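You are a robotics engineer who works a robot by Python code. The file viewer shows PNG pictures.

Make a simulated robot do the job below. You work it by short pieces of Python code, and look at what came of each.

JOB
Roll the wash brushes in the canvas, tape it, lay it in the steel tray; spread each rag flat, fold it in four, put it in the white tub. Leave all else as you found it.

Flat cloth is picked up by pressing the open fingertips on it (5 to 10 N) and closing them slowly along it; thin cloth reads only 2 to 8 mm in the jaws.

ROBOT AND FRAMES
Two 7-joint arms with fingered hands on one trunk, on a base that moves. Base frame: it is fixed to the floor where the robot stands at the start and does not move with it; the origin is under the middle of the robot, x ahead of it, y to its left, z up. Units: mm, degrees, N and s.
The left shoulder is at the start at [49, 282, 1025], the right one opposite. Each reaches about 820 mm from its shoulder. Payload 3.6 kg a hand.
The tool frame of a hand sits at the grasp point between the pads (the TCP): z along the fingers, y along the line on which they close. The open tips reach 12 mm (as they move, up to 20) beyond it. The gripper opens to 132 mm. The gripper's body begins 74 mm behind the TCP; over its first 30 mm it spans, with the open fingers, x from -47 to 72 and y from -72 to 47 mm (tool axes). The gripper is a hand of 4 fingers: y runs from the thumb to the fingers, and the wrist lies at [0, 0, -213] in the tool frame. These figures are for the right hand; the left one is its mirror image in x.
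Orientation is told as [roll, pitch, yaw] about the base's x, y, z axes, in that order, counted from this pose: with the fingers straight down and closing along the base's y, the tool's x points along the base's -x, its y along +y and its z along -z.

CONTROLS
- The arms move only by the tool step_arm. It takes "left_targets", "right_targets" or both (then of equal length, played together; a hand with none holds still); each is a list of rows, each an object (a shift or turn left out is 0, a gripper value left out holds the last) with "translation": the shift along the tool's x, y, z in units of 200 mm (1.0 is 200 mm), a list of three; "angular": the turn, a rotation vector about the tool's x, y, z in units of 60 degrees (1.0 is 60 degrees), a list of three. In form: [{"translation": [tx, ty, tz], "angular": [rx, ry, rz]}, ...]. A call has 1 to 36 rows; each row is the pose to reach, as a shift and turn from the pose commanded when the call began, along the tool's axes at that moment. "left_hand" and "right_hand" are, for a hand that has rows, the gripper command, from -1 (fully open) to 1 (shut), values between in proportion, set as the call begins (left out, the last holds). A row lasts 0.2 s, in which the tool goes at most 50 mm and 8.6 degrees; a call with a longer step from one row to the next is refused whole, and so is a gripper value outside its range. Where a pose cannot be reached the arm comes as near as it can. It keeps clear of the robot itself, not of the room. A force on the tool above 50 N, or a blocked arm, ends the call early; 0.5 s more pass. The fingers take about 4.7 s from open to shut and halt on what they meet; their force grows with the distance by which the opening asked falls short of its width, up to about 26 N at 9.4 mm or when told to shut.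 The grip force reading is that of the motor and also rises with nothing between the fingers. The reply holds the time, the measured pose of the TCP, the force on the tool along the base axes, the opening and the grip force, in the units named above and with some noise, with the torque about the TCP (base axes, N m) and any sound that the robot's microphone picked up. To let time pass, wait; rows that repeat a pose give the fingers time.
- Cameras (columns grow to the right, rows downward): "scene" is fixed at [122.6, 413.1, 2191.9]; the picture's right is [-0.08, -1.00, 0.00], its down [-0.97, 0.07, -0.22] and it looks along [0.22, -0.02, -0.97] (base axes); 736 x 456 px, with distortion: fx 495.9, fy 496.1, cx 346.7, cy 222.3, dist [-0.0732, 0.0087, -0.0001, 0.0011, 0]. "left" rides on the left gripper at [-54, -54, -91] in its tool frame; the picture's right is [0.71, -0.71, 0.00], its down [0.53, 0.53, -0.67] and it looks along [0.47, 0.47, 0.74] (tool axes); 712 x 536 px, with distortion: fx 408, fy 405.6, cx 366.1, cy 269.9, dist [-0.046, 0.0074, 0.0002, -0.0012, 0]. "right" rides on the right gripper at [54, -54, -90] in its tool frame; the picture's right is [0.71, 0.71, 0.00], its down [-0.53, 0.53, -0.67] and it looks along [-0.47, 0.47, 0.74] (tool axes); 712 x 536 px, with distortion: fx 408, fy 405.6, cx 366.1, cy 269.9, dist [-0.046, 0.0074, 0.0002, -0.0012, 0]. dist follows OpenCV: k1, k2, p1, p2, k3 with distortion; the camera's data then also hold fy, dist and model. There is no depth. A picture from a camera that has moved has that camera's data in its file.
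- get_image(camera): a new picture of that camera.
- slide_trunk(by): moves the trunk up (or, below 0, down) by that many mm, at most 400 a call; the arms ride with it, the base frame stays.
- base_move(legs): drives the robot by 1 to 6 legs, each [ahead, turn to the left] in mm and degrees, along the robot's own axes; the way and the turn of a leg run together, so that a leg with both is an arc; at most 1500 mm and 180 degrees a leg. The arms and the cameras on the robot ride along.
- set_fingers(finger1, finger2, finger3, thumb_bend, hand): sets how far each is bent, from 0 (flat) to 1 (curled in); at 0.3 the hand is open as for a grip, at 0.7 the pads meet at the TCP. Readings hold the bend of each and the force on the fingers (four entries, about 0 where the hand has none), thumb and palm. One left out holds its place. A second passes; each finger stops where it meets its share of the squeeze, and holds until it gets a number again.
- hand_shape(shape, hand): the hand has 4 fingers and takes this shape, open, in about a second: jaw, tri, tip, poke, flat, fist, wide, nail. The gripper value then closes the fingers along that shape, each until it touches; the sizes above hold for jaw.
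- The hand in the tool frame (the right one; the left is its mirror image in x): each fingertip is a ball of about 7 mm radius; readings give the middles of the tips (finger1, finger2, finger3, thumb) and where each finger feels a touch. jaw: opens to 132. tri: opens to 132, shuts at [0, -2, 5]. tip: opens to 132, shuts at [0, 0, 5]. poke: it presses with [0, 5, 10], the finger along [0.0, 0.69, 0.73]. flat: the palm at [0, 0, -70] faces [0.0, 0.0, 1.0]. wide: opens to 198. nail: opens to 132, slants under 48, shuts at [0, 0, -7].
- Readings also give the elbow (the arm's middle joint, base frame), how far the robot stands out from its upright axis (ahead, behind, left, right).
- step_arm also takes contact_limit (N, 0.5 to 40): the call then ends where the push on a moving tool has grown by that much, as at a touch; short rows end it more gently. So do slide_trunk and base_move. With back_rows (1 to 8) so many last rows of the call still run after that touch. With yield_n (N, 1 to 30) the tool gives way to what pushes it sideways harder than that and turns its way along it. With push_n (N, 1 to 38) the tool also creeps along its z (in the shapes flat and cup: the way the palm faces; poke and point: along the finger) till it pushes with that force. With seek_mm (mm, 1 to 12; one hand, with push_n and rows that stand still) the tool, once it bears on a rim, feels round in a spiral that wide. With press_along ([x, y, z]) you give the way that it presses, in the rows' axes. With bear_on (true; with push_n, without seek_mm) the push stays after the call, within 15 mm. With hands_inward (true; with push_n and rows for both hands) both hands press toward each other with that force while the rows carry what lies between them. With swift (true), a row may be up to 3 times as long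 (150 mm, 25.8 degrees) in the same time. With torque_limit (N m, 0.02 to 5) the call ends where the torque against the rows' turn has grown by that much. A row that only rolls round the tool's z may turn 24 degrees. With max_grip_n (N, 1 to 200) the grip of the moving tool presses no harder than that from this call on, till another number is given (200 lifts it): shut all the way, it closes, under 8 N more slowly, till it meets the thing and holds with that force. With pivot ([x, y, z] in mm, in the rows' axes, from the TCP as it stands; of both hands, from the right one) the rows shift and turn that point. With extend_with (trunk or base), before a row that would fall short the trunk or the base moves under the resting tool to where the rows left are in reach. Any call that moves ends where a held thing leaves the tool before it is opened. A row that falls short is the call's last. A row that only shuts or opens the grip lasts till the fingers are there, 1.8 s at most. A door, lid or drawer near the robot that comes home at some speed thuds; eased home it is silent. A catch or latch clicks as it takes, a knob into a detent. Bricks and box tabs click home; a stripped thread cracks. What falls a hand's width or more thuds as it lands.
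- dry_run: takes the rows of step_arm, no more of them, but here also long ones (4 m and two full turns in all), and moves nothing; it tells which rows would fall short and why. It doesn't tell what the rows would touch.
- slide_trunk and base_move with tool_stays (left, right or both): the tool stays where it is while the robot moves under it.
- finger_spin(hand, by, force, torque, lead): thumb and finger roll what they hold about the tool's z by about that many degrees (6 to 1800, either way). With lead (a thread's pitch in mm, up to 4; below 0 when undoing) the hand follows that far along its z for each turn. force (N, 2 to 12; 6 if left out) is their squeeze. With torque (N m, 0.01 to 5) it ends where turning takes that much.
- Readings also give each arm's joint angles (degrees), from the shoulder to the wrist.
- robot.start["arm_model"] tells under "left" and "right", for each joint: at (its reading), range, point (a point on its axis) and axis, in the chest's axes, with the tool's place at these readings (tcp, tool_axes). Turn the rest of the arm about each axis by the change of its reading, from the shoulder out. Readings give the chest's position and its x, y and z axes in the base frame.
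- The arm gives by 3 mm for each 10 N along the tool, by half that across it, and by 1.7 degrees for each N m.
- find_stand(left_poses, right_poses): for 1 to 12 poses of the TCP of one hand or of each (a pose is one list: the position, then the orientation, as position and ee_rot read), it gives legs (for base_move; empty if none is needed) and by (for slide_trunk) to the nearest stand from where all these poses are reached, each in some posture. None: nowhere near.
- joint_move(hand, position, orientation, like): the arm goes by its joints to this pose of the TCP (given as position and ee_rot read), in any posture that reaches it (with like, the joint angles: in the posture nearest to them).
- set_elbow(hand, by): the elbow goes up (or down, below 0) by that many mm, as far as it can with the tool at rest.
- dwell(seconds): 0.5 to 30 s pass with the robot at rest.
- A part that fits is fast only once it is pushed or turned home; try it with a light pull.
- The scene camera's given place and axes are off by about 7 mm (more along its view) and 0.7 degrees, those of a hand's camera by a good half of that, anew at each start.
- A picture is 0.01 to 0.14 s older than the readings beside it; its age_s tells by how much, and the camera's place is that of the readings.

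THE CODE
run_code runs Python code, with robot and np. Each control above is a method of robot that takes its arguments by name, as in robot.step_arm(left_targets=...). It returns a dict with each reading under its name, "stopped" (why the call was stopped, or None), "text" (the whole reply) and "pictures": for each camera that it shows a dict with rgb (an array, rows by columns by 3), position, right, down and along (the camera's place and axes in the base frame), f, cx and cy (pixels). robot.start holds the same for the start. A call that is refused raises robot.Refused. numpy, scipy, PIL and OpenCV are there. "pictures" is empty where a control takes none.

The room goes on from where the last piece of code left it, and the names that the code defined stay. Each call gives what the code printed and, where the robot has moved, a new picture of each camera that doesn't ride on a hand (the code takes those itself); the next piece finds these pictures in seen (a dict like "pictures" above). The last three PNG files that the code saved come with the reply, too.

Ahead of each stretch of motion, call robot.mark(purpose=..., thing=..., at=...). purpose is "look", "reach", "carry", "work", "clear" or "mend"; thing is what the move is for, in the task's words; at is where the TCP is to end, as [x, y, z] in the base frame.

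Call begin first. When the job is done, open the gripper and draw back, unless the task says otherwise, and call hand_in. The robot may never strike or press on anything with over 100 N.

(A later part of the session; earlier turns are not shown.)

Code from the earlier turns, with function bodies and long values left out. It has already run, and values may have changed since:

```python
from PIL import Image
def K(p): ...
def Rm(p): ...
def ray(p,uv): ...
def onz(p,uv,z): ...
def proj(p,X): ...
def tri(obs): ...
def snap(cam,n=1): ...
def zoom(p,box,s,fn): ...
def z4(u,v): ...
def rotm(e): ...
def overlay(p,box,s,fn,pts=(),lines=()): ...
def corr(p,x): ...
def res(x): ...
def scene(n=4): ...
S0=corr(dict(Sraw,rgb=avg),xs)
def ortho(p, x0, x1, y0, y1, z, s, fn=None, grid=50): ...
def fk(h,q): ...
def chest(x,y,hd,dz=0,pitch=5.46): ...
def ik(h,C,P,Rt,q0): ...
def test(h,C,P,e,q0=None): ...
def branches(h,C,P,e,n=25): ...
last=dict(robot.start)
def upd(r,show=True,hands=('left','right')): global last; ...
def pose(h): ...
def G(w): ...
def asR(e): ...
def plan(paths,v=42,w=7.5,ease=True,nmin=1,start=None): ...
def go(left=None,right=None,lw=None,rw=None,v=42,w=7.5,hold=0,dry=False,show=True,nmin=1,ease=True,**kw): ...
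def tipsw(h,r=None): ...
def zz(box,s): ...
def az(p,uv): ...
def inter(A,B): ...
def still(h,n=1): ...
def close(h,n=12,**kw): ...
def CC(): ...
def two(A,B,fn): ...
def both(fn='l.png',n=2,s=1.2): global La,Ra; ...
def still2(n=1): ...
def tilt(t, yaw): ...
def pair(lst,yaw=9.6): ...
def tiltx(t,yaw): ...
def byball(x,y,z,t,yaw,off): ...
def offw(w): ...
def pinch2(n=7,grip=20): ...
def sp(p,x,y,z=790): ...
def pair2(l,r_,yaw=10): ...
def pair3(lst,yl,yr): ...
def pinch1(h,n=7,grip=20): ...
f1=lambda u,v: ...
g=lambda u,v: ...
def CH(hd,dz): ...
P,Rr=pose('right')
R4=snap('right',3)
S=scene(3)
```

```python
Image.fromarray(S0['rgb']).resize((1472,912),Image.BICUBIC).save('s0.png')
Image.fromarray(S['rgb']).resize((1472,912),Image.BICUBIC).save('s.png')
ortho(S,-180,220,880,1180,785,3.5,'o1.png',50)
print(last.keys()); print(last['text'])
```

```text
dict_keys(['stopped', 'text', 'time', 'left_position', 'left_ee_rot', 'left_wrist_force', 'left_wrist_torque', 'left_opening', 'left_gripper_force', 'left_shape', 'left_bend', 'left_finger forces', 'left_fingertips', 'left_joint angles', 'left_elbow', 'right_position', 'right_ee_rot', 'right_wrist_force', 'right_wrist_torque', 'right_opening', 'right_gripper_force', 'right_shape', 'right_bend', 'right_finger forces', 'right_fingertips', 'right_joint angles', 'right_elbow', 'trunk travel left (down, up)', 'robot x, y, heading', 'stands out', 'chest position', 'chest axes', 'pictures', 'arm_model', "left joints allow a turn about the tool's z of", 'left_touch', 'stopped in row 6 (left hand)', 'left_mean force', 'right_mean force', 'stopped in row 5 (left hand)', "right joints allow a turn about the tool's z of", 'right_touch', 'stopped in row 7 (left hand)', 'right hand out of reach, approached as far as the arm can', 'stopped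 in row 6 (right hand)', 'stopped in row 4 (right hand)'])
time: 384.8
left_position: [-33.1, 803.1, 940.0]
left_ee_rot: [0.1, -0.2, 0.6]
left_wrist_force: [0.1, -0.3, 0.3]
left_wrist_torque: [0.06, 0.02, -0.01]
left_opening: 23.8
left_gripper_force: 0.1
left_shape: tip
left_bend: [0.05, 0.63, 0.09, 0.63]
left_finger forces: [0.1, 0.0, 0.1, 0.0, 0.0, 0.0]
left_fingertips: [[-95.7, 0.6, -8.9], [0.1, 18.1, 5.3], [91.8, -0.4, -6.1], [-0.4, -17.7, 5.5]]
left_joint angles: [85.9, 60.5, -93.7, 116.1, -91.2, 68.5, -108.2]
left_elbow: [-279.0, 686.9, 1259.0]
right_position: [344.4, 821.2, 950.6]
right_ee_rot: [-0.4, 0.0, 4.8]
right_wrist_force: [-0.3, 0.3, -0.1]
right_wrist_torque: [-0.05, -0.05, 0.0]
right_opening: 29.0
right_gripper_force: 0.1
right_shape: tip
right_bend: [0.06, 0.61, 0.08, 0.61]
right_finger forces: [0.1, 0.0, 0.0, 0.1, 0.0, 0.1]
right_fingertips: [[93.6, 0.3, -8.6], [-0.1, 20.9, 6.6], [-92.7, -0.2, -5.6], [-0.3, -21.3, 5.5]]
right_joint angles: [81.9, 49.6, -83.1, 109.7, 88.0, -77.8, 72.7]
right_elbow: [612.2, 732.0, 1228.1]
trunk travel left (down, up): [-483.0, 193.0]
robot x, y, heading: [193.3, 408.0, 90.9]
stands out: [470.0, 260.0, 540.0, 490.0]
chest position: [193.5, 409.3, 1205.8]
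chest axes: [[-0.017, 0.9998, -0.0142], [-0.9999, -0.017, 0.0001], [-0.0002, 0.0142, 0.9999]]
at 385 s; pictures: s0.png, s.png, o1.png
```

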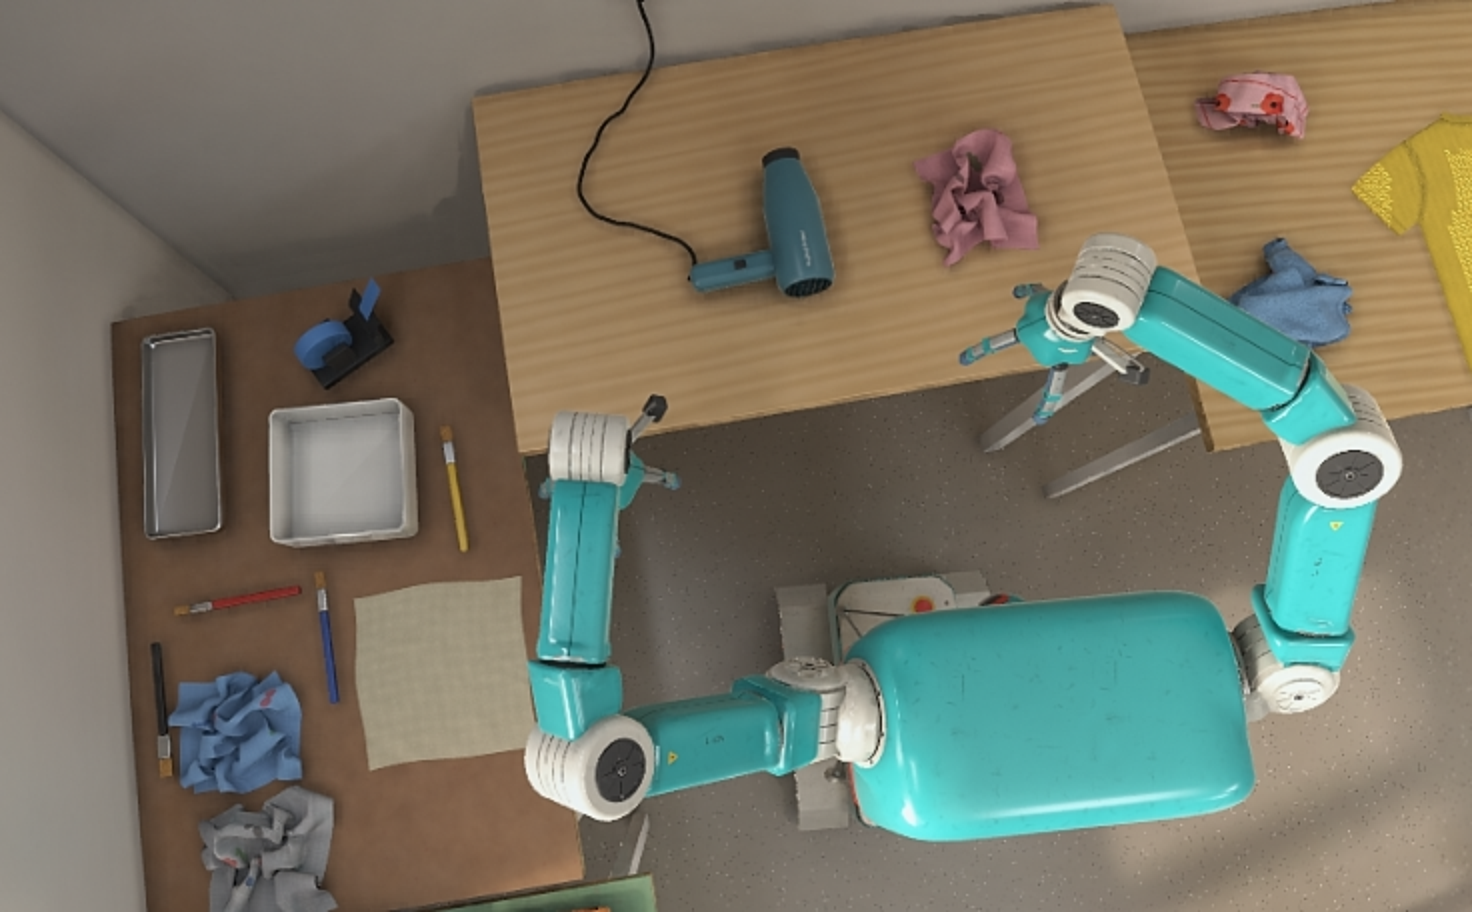

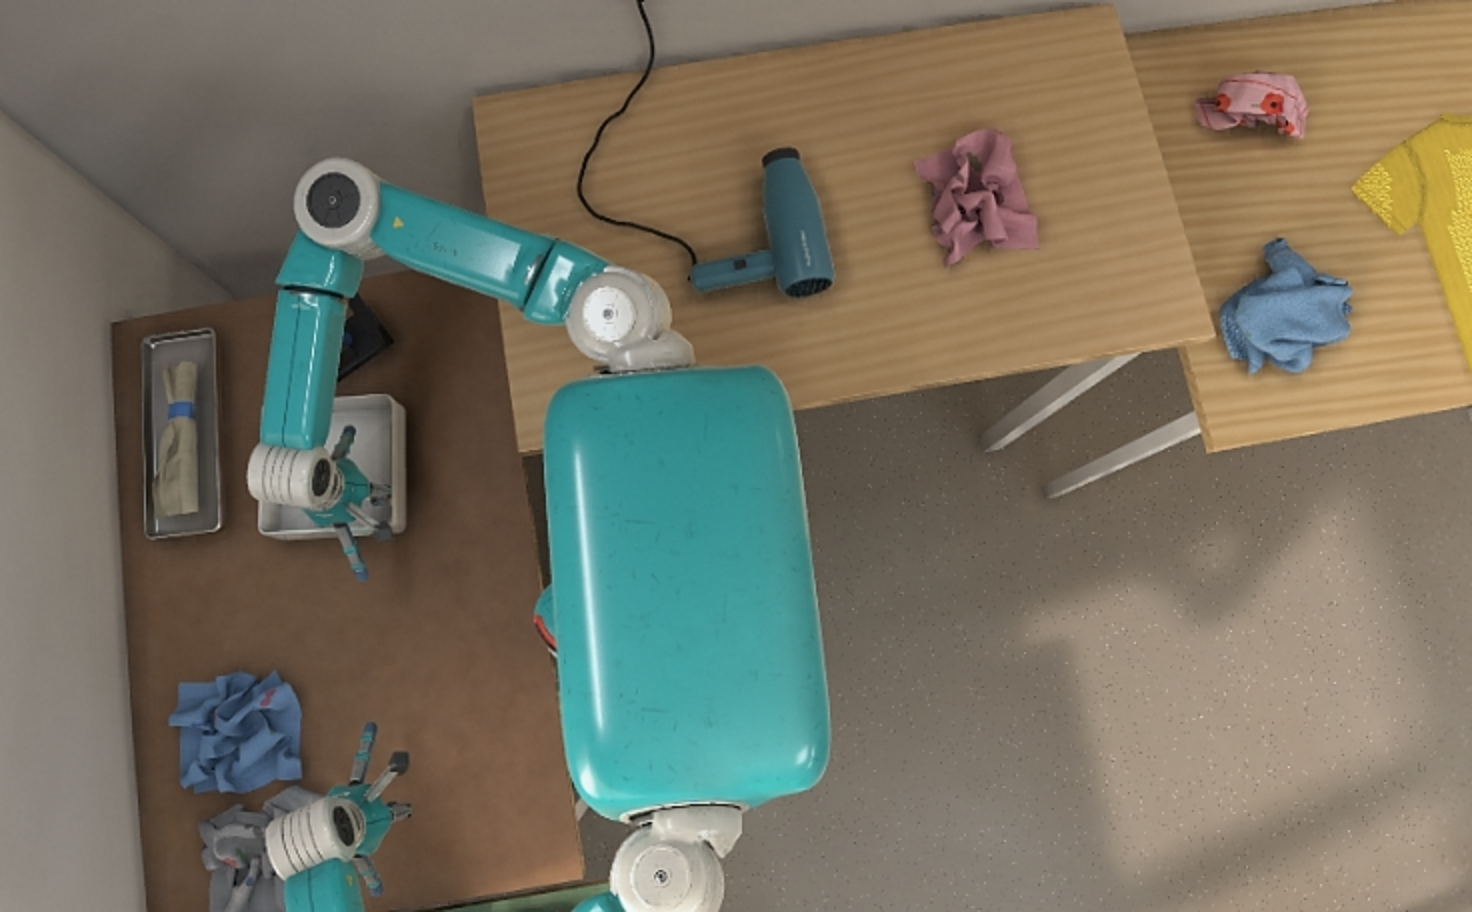

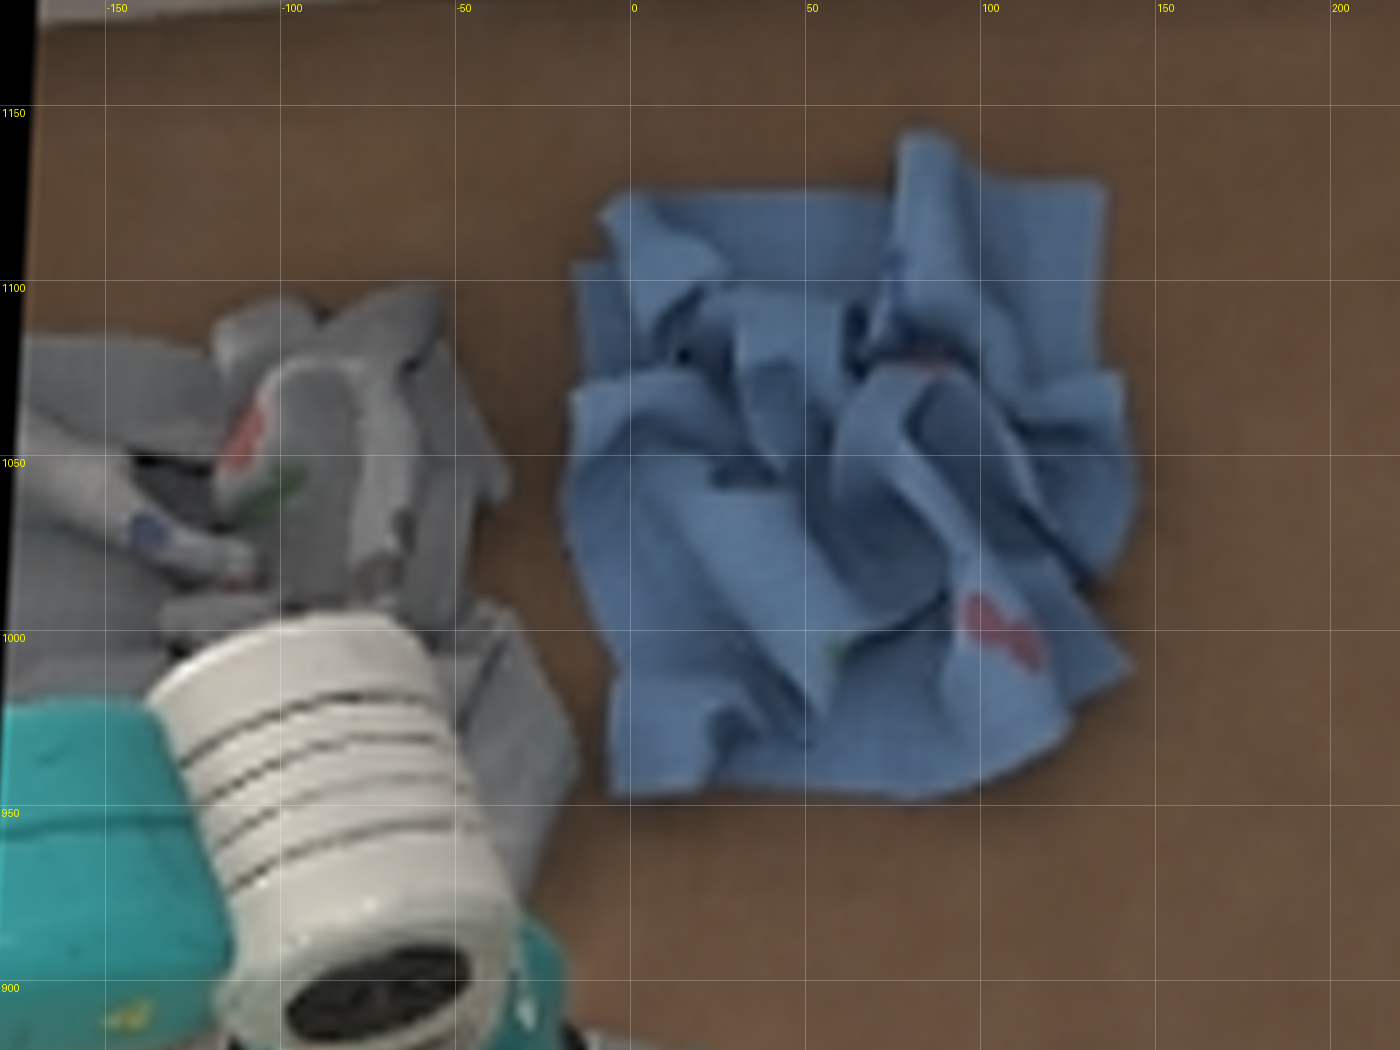

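```python
go(left=[([8,973,830],[0,0,-10]),([8,973,793],[0,0,-10])],dry=True)
go(left=[([8,973,830],[0,0,-30]),([8,973,793],[0,0,-30])],dry=True)
```

```text
rows 8 every row is in reach
left fingertips at the last pose, as now bent (base frame): [[103.0, 956.0, 803.0], [12.0, 990.0, 788.0], [-82.0, 989.0, 799.0], [6.0, 955.0, 788.0]]
rows 8 left hand would fall short: row 8 (row 8: joint 7 at its end (1 is at the shoulder); short by 19.0 mm and 0.0 degrees; another posture of the arm reaches the last pose; with extend_with the robot looks for a place from which the rows are in reach)
left fingertips at the last pose, as now bent (base frame): [[92.0, 925.0, 802.0], [18.0, 988.0, 788.0], [-71.0, 1019.0, 799.0], [0.0, 957.0, 788.0]]
at 385 s; pictures: scene
```

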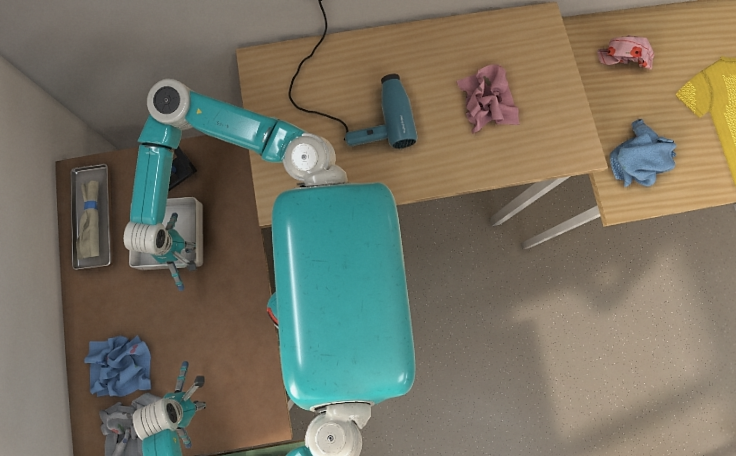

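```python
for h in ('left','right'):
    print(h,[j['range'] for j in robot.start['arm_model'][h]['joints']] if 'joints' in robot.start['arm_model'][h] else robot.start['arm_model'][h].keys())
robot.mark(purpose='reach',thing='blue rag',at=[8,972,794])
go(left=[([0,900,900],[0,0,-3]),([8,965,850],[0,0,-5])],lw=26)
La=snap('left',2); Image.fromarray(La['rgb']).resize((1424,1072),Image.BICUBIC).save('l.png')
ortho(La,-80,180,900,1100,783,5,'o1.png',20)
```

```text
left dict_keys(['at', 'range', 'point', 'axis', 'slides', 'tcp', 'tool_axes'])
right dict_keys(['at', 'range', 'point', 'axis', 'slides', 'tcp', 'tool_axes'])
t 387.2 stopped: None
  left [9.0, 965.3, 850.0] [-0.2, -0.2, -4.9] F [-0.4, -0.3, 0.2] op 27.6 gf 0.0 q [78.0, 30.0, -91.0, 58.0, -85.0, 68.0, -143.0]
  > left joints allow a turn about the tool's z of: [30.0, -320.0]
at 387 s; pictures: scene, l.png, o1.png
```

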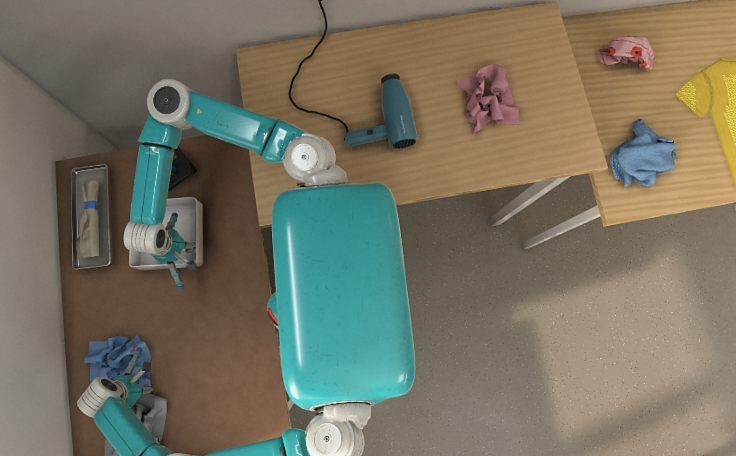

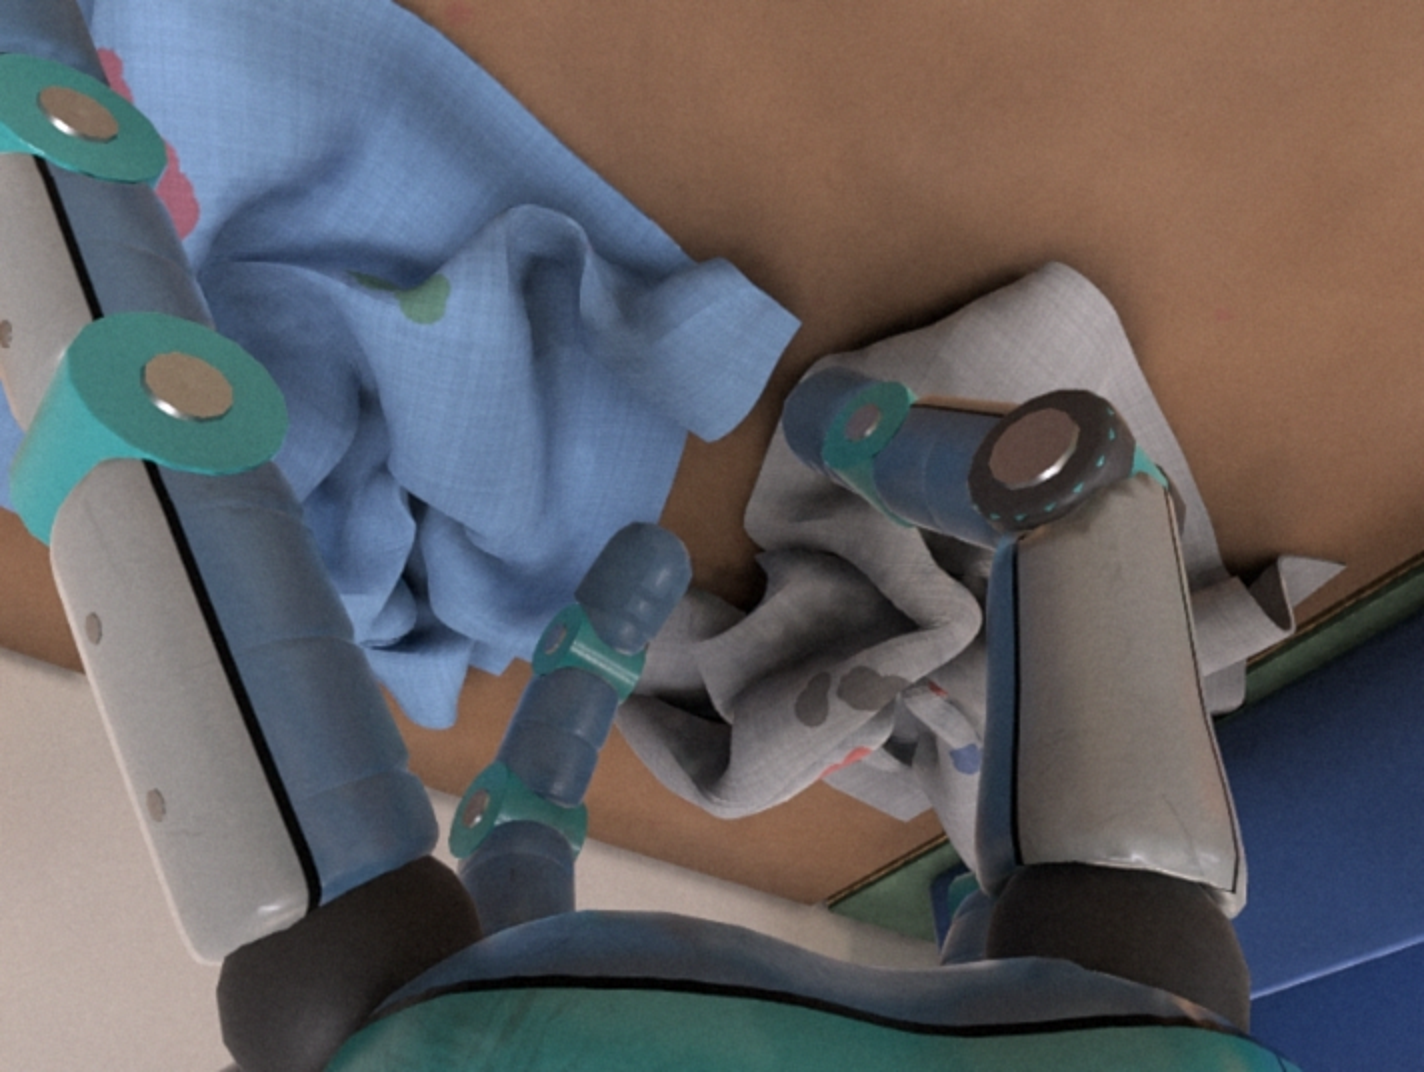

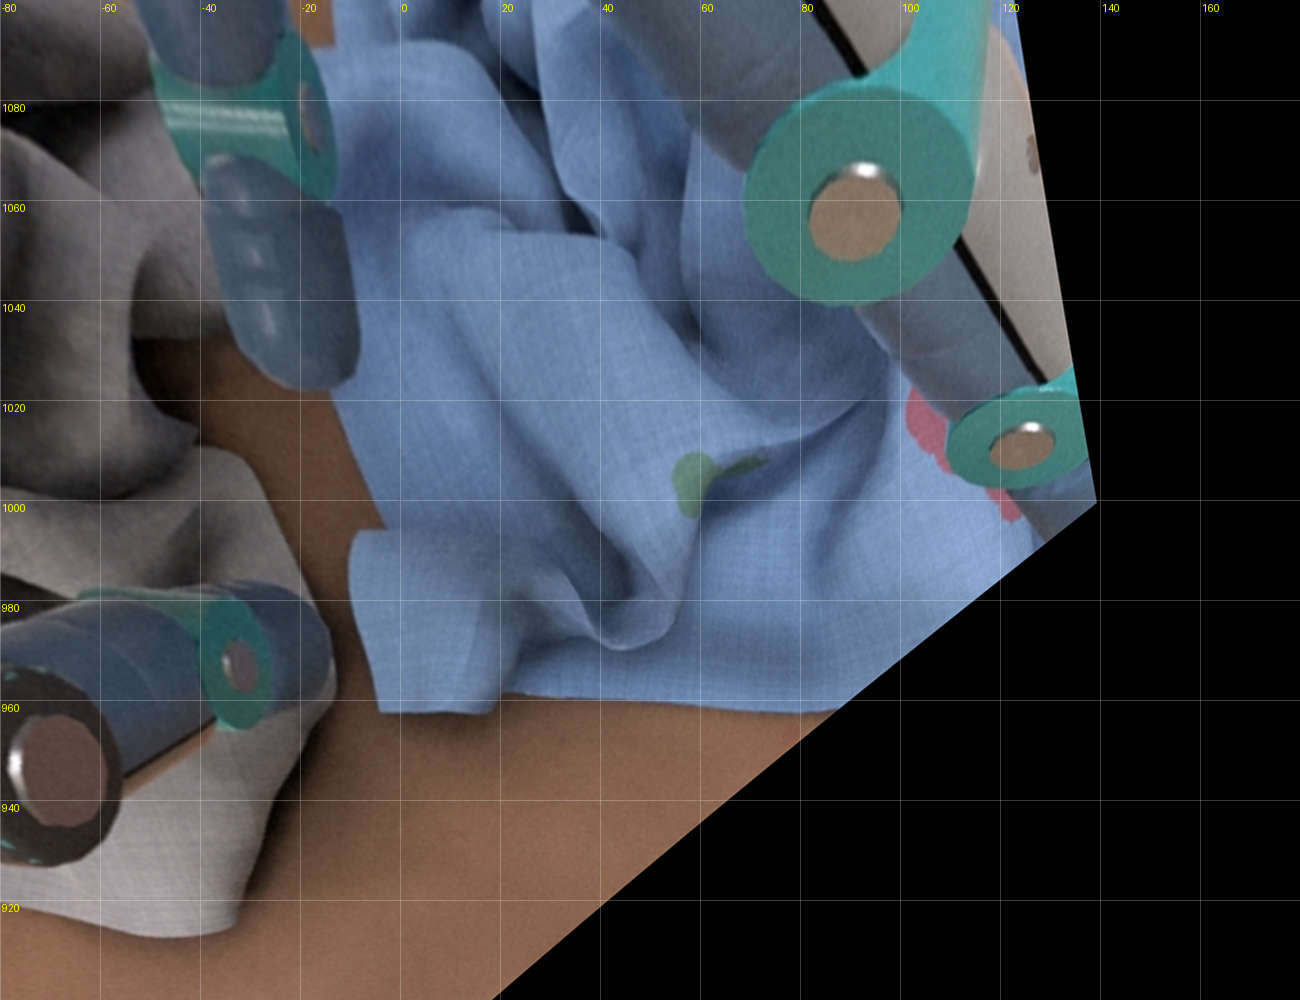

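```python
go(left=[([8,979,815],[0,0,-5]),([8,979,797],[0,0,-5])],lw=24,v=25)
print(tipsw('left').round())
La=snap('left',2); Image.fromarray(La['rgb']).save('l0.png')
```

```text
t 388.4 stopped: None
  left [7.2, 979.3, 797.2] [0.2, 0.3, -4.9] F [-0.2, -0.1, 0.1] op 25.2 gf 0.0 q [74.0, 22.0, -91.0, 42.0, -86.0, 65.0, -151.0]
  > left joints allow a turn about the tool's z of: [20.0, -320.0]
Traceback (most recent call last):
  File "code146", line 2, in <module>
    print(tipsw('left').round())
          ^^^^^^^^^^^^^^^^^^^
AttributeError: 'list' object has no attribute 'round'. Did you mean: 'count'?
at 388 s; pictures: scene
```

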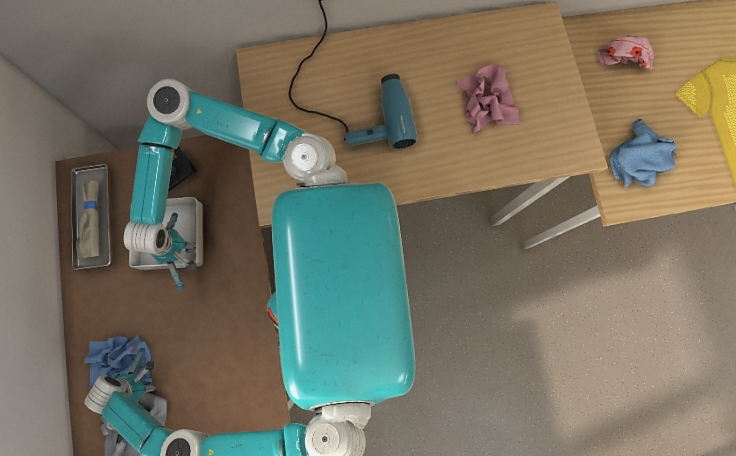

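```python
print(tipsw('left'))
La=snap('left',2); Image.fromarray(La['rgb']).resize((1424,1072),Image.BICUBIC).save('l.png')
```

```text
[array([101.8, 971.6, 804.6]), array([  8.7, 998.4, 792.5]), array([-88.4, 986.7, 807.9]), array([  5.4, 959.6, 791.9])]
at 389 s; pictures: l.png
```

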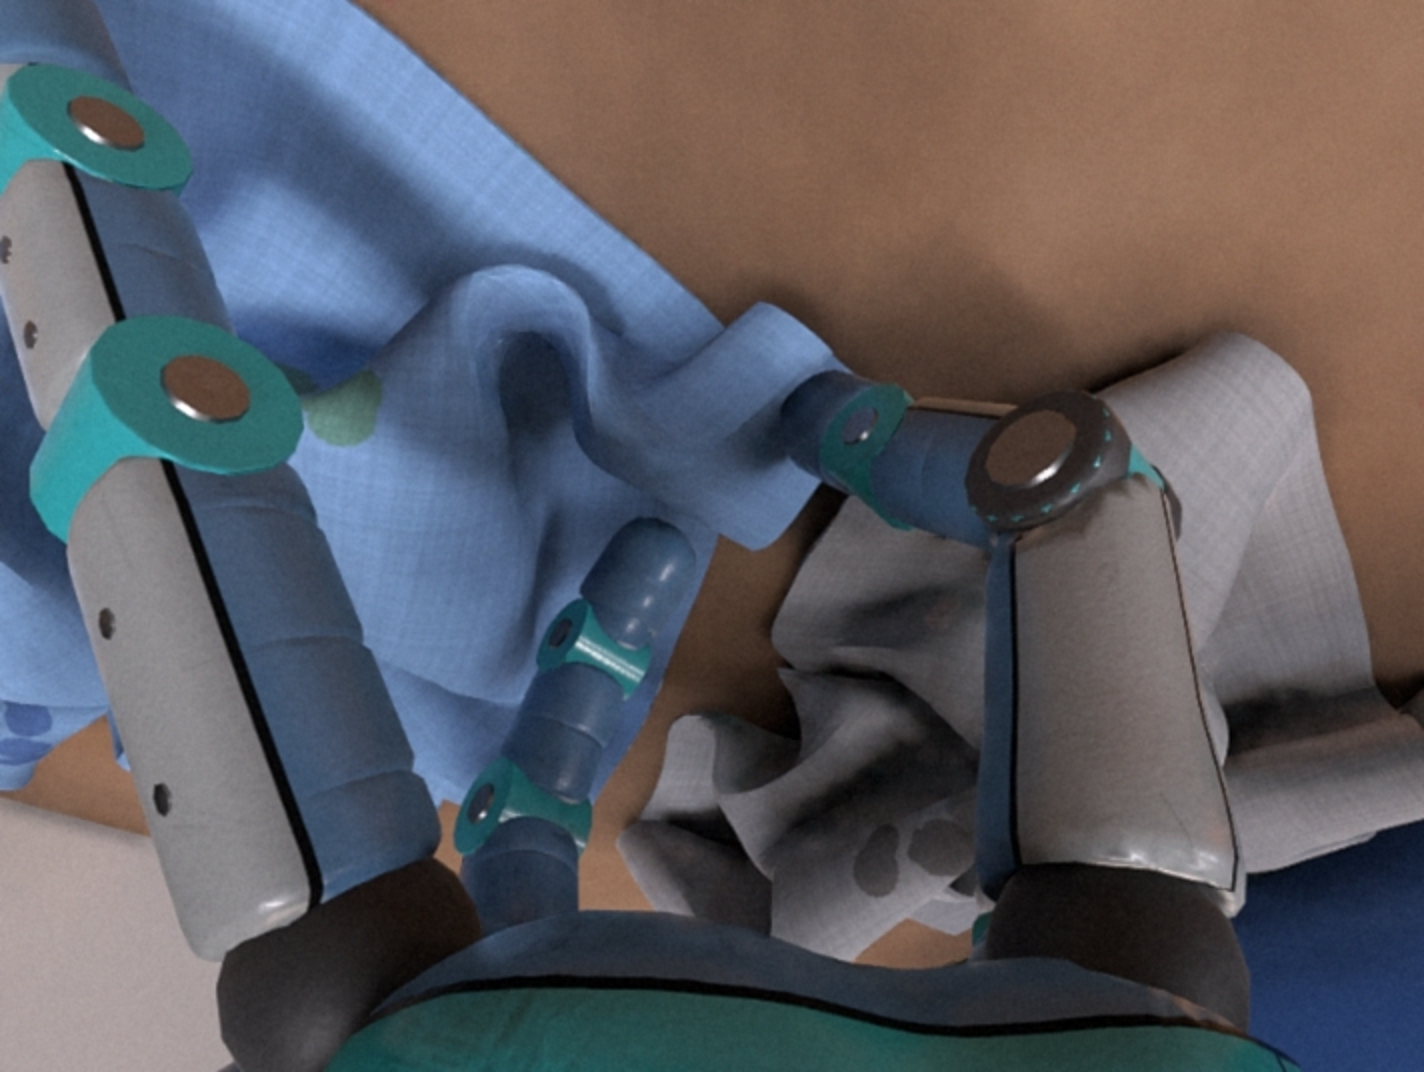

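```python
pinch1('left')
La=snap('left',2); Image.fromarray(La['rgb']).resize((1424,1072),Image.BICUBIC).save('l.png')
```

```text
t 392.2 stopped: None
  left [7.9, 980.1, 791.4] [0.6, 0.3, -4.9] F [-0.4, 0.1, 7.5] op 0.0 gf 19.8 q [73.0, 21.0, -91.0, 40.0, -86.0, 65.0, -152.0]
  > left joints allow a turn about the tool's z of: [20.0, -320.0]
at 392 s; pictures: scene, l.png
```

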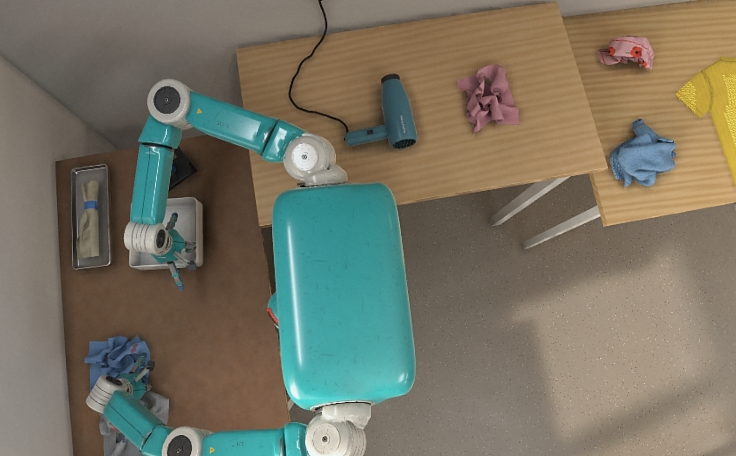

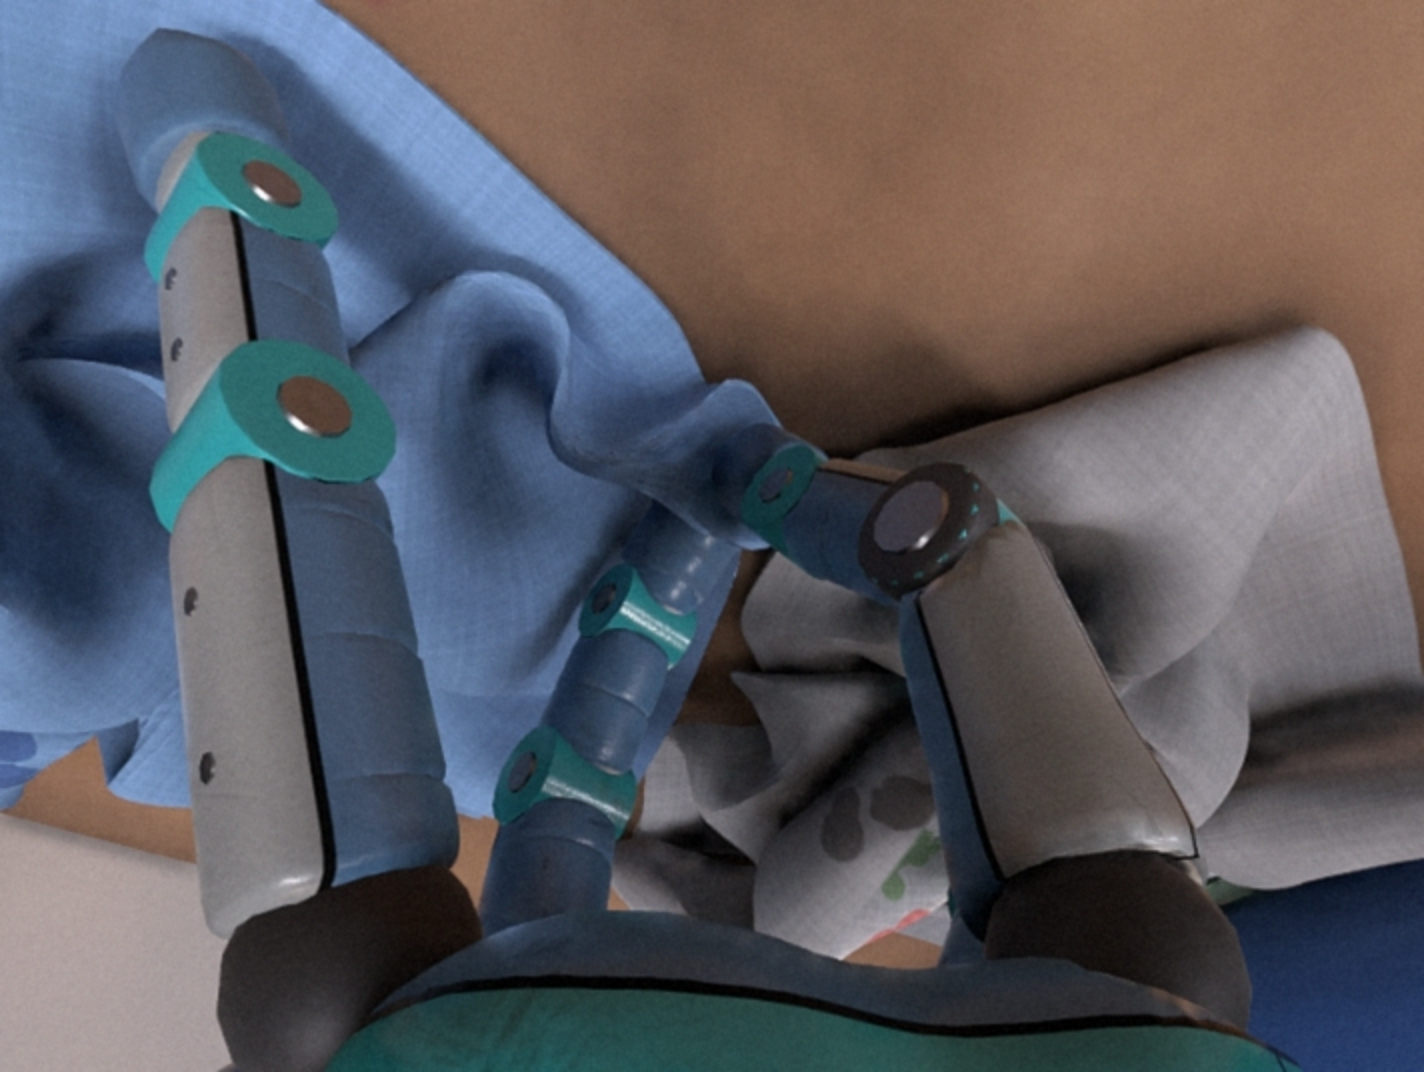

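```python
robot.mark(purpose='work',thing='blue rag (spread flat)',at=[-10,720,830])
go(left=[([10,975,825],[0,0,-5]),([20,930,840],[0,0,-4]),([15,830,835],[0,0,-2]),([-10,720,825],[0,0,0])],v=30)
S=scene(3); ortho(S,-180,340,620,1180,783,2.2,'o1.png',50)
both('b.png')
```

```text
t 395.0 stopped: None
  left [-11.9, 719.1, 824.0] [-0.5, -0.3, -0.3] F [0.0, -0.5, 0.0] op 0.0 gf 20.4 q [72.0, 52.0, -101.0, 123.0, -115.0, 63.0, -90.0]
  > left joints allow a turn about the tool's z of: [110.0, -300.0]
at 395 s; pictures: scene, o1.png, b.png
```

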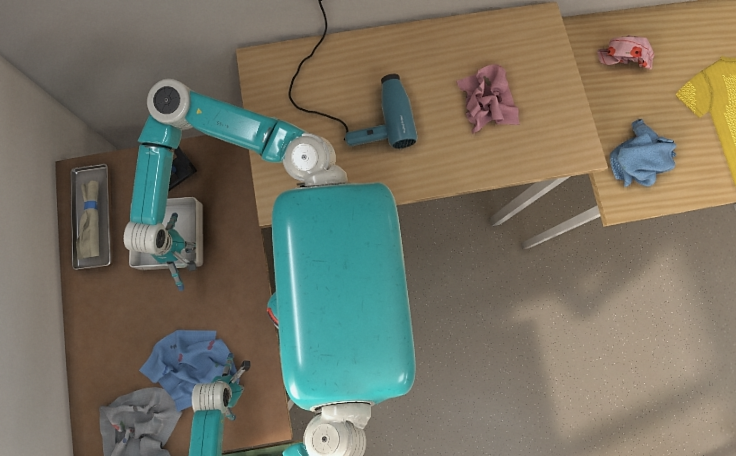

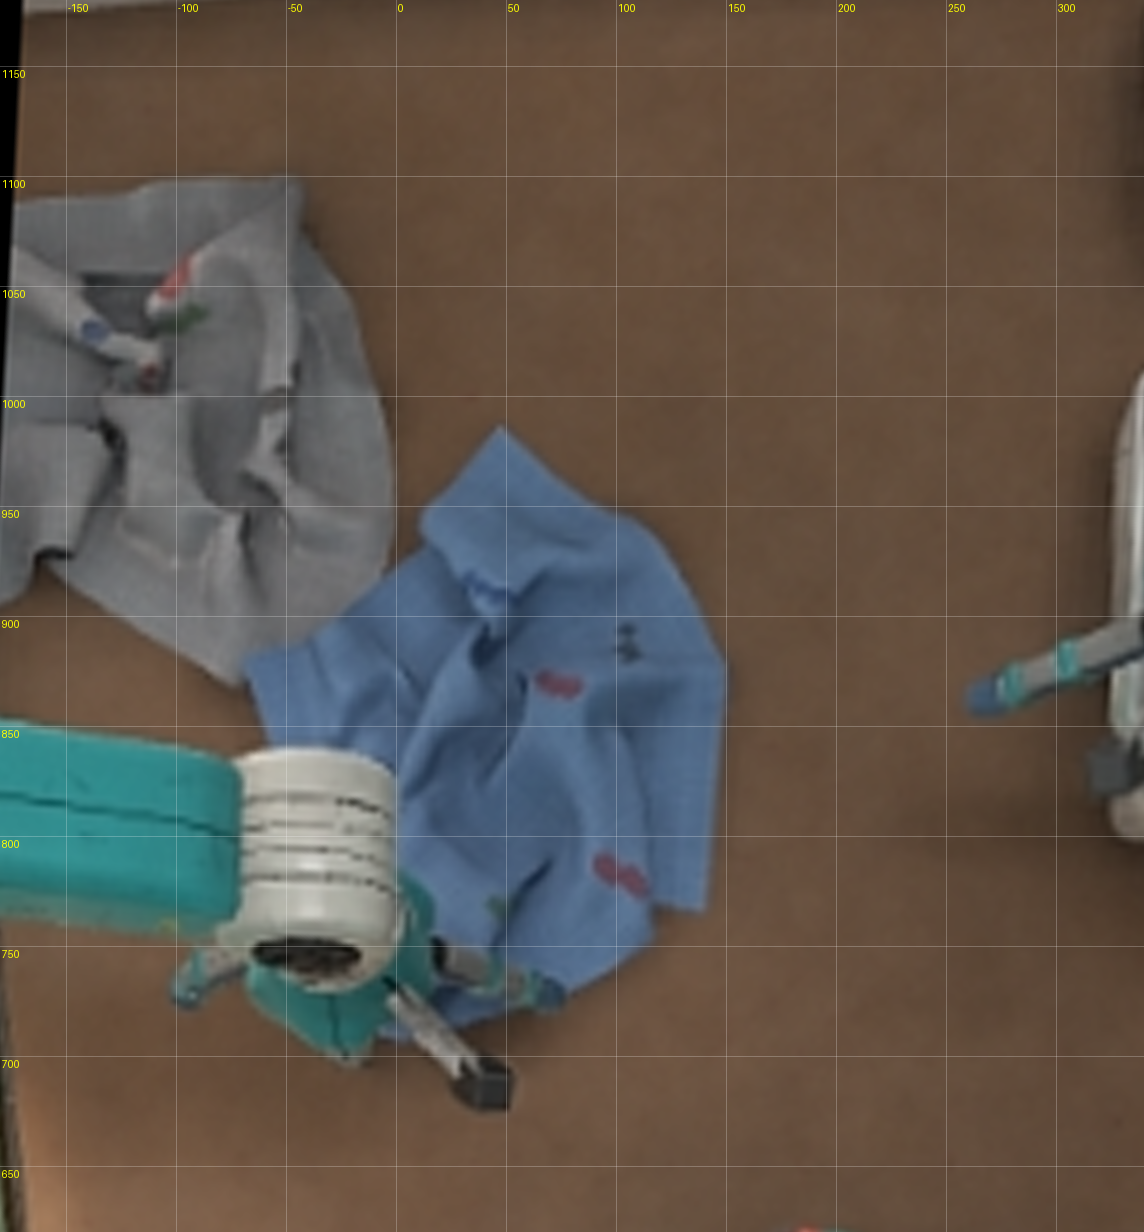

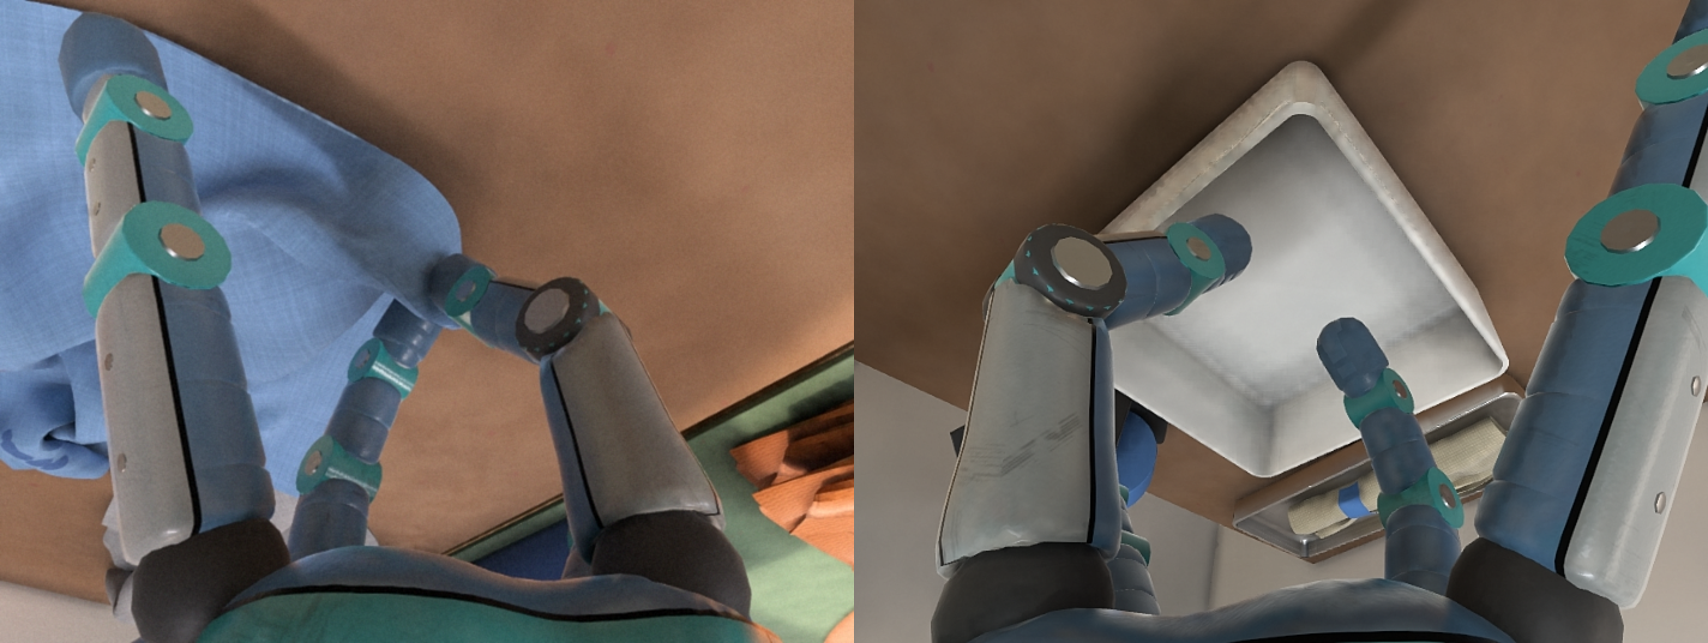

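```python
robot.mark(purpose='reach',thing='blue rag (second corner)',at=[125,785,796])
go(left=[([-35,712,822],[0,0,-2]),([-55,705,820],[0,0,-5])],right=[([220,790,925],[0,0,0]),([130,775,850],[0,0,-5])],rw=26)
S=scene(3); ortho(S,-180,340,620,1000,783,2.2,'o1.png',50)
Ra=snap('right',2); Image.fromarray(Ra['rgb']).resize((1068,804),Image.BICUBIC).save('r.png')
ortho(Ra,20,220,700,900,785,4,'o2.png',20)
```

```text
t 396.9 stopped: None
  left [-55.1, 704.2, 819.7] [-0.1, 0.2, -4.8] F [-0.2, 0.0, 0.1] op 0.0 gf 20.1 q [72.0, 60.0, -105.0, 127.0, -118.0, 60.0, -96.0]
  right [129.1, 775.4, 849.9] [-0.1, 0.0, -4.7] F [-0.1, 0.2, 0.0] op 24.5 gf 0.0 q [80.0, 8.0, -88.0, 81.0, 79.0, -75.0, 96.0]
  > left joints allow a turn about the tool's z of: [110.0, -310.0]
  > right joints allow a turn about the tool's z of: [80.0, -260.0]
at 397 s; pictures: scene, o1.png, r.png, o2.png
```

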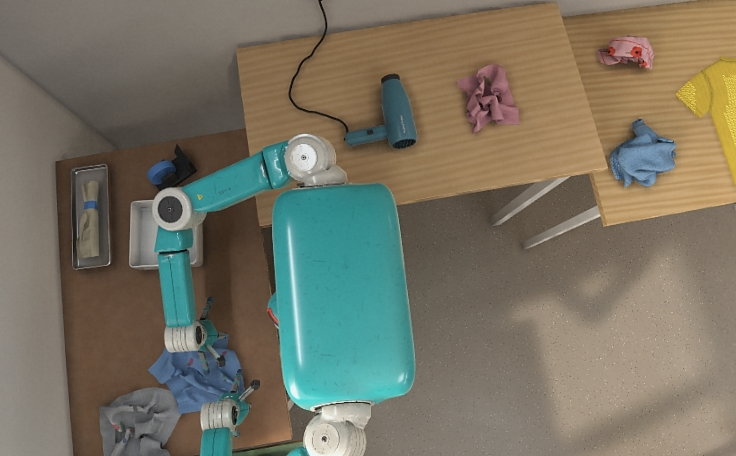

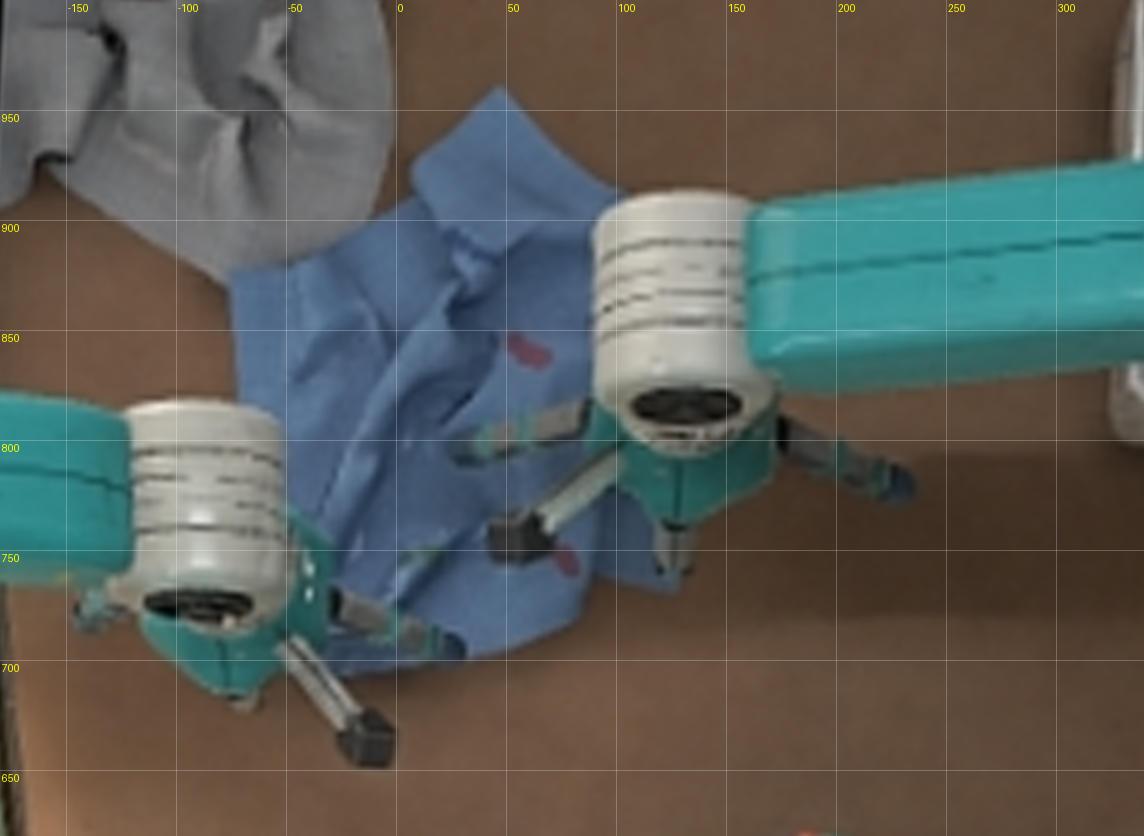

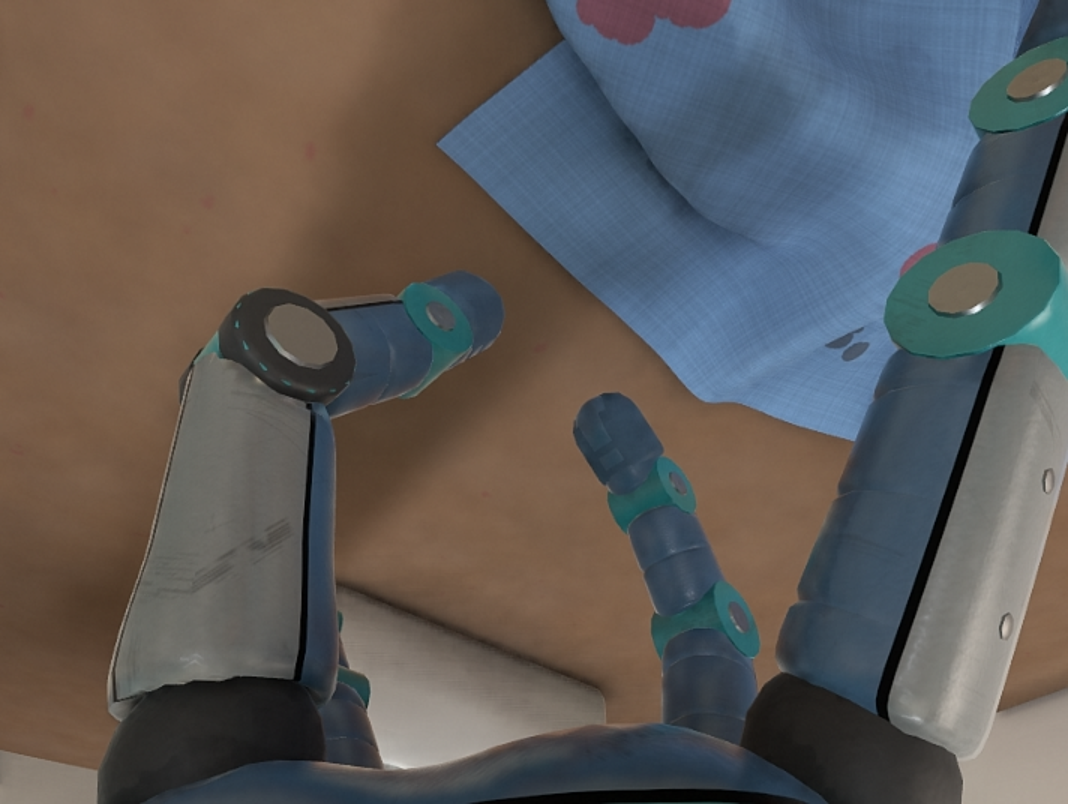

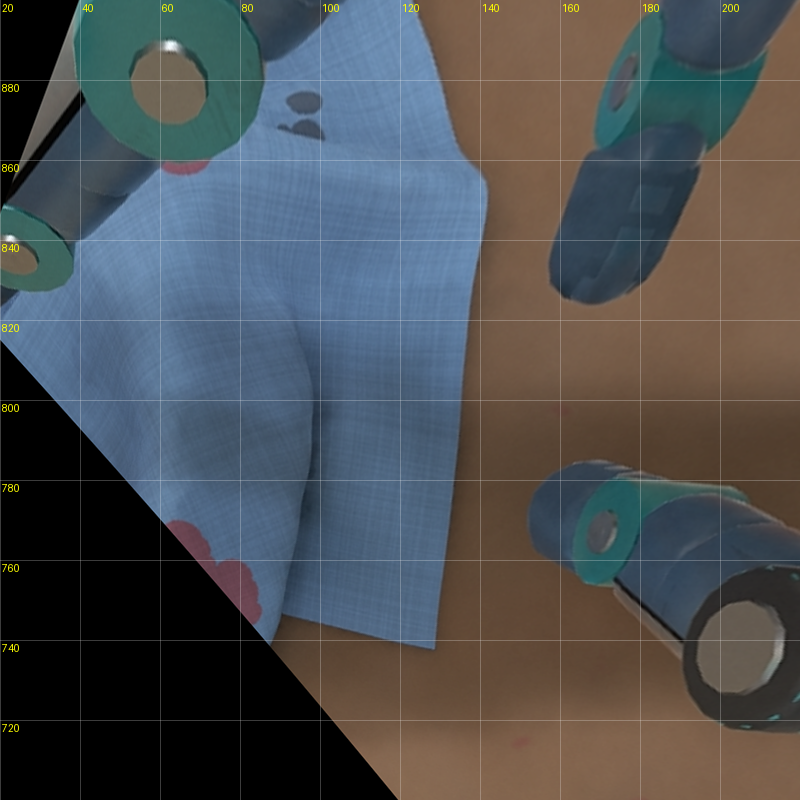

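```python
go(right=[([119,766,815],[0,0,-7]),([119,766,798],[0,0,-7])],v=25)
print(tipsw('right'))
pinch1('right')
Ra=snap('right',2); Image.fromarray(Ra['rgb']).resize((1068,804),Image.BICUBIC).save('r.png')
```

```text
t 398.1 stopped: None
  right [119.6, 765.8, 798.0] [0.2, -0.1, -7.4] F [0.1, 0.5, 0.6] op 24.5 gf 0.0 q [75.0, 3.0, -91.0, 74.0, 75.0, -71.0, 97.0]
  > right joints allow a turn about the tool's z of: [90.0, -270.0]
[array([ 26.8, 778.1, 806.4]), array([122.1, 784.8, 793.3]), array([211.6, 754.3, 805.3]), array([116.4, 745.7, 791.7])]
t 401.7 stopped: None
  right [119.2, 766.7, 797.8] [0.3, 0.1, -7.4] F [-0.2, 0.7, 7.6] op 0.0 gf 19.8 q [75.0, 3.0, -91.0, 74.0, 75.0, -71.0, 97.0]
  > right joints allow a turn about the tool's z of: [90.0, -270.0]
at 402 s; pictures: scene, r.png
```

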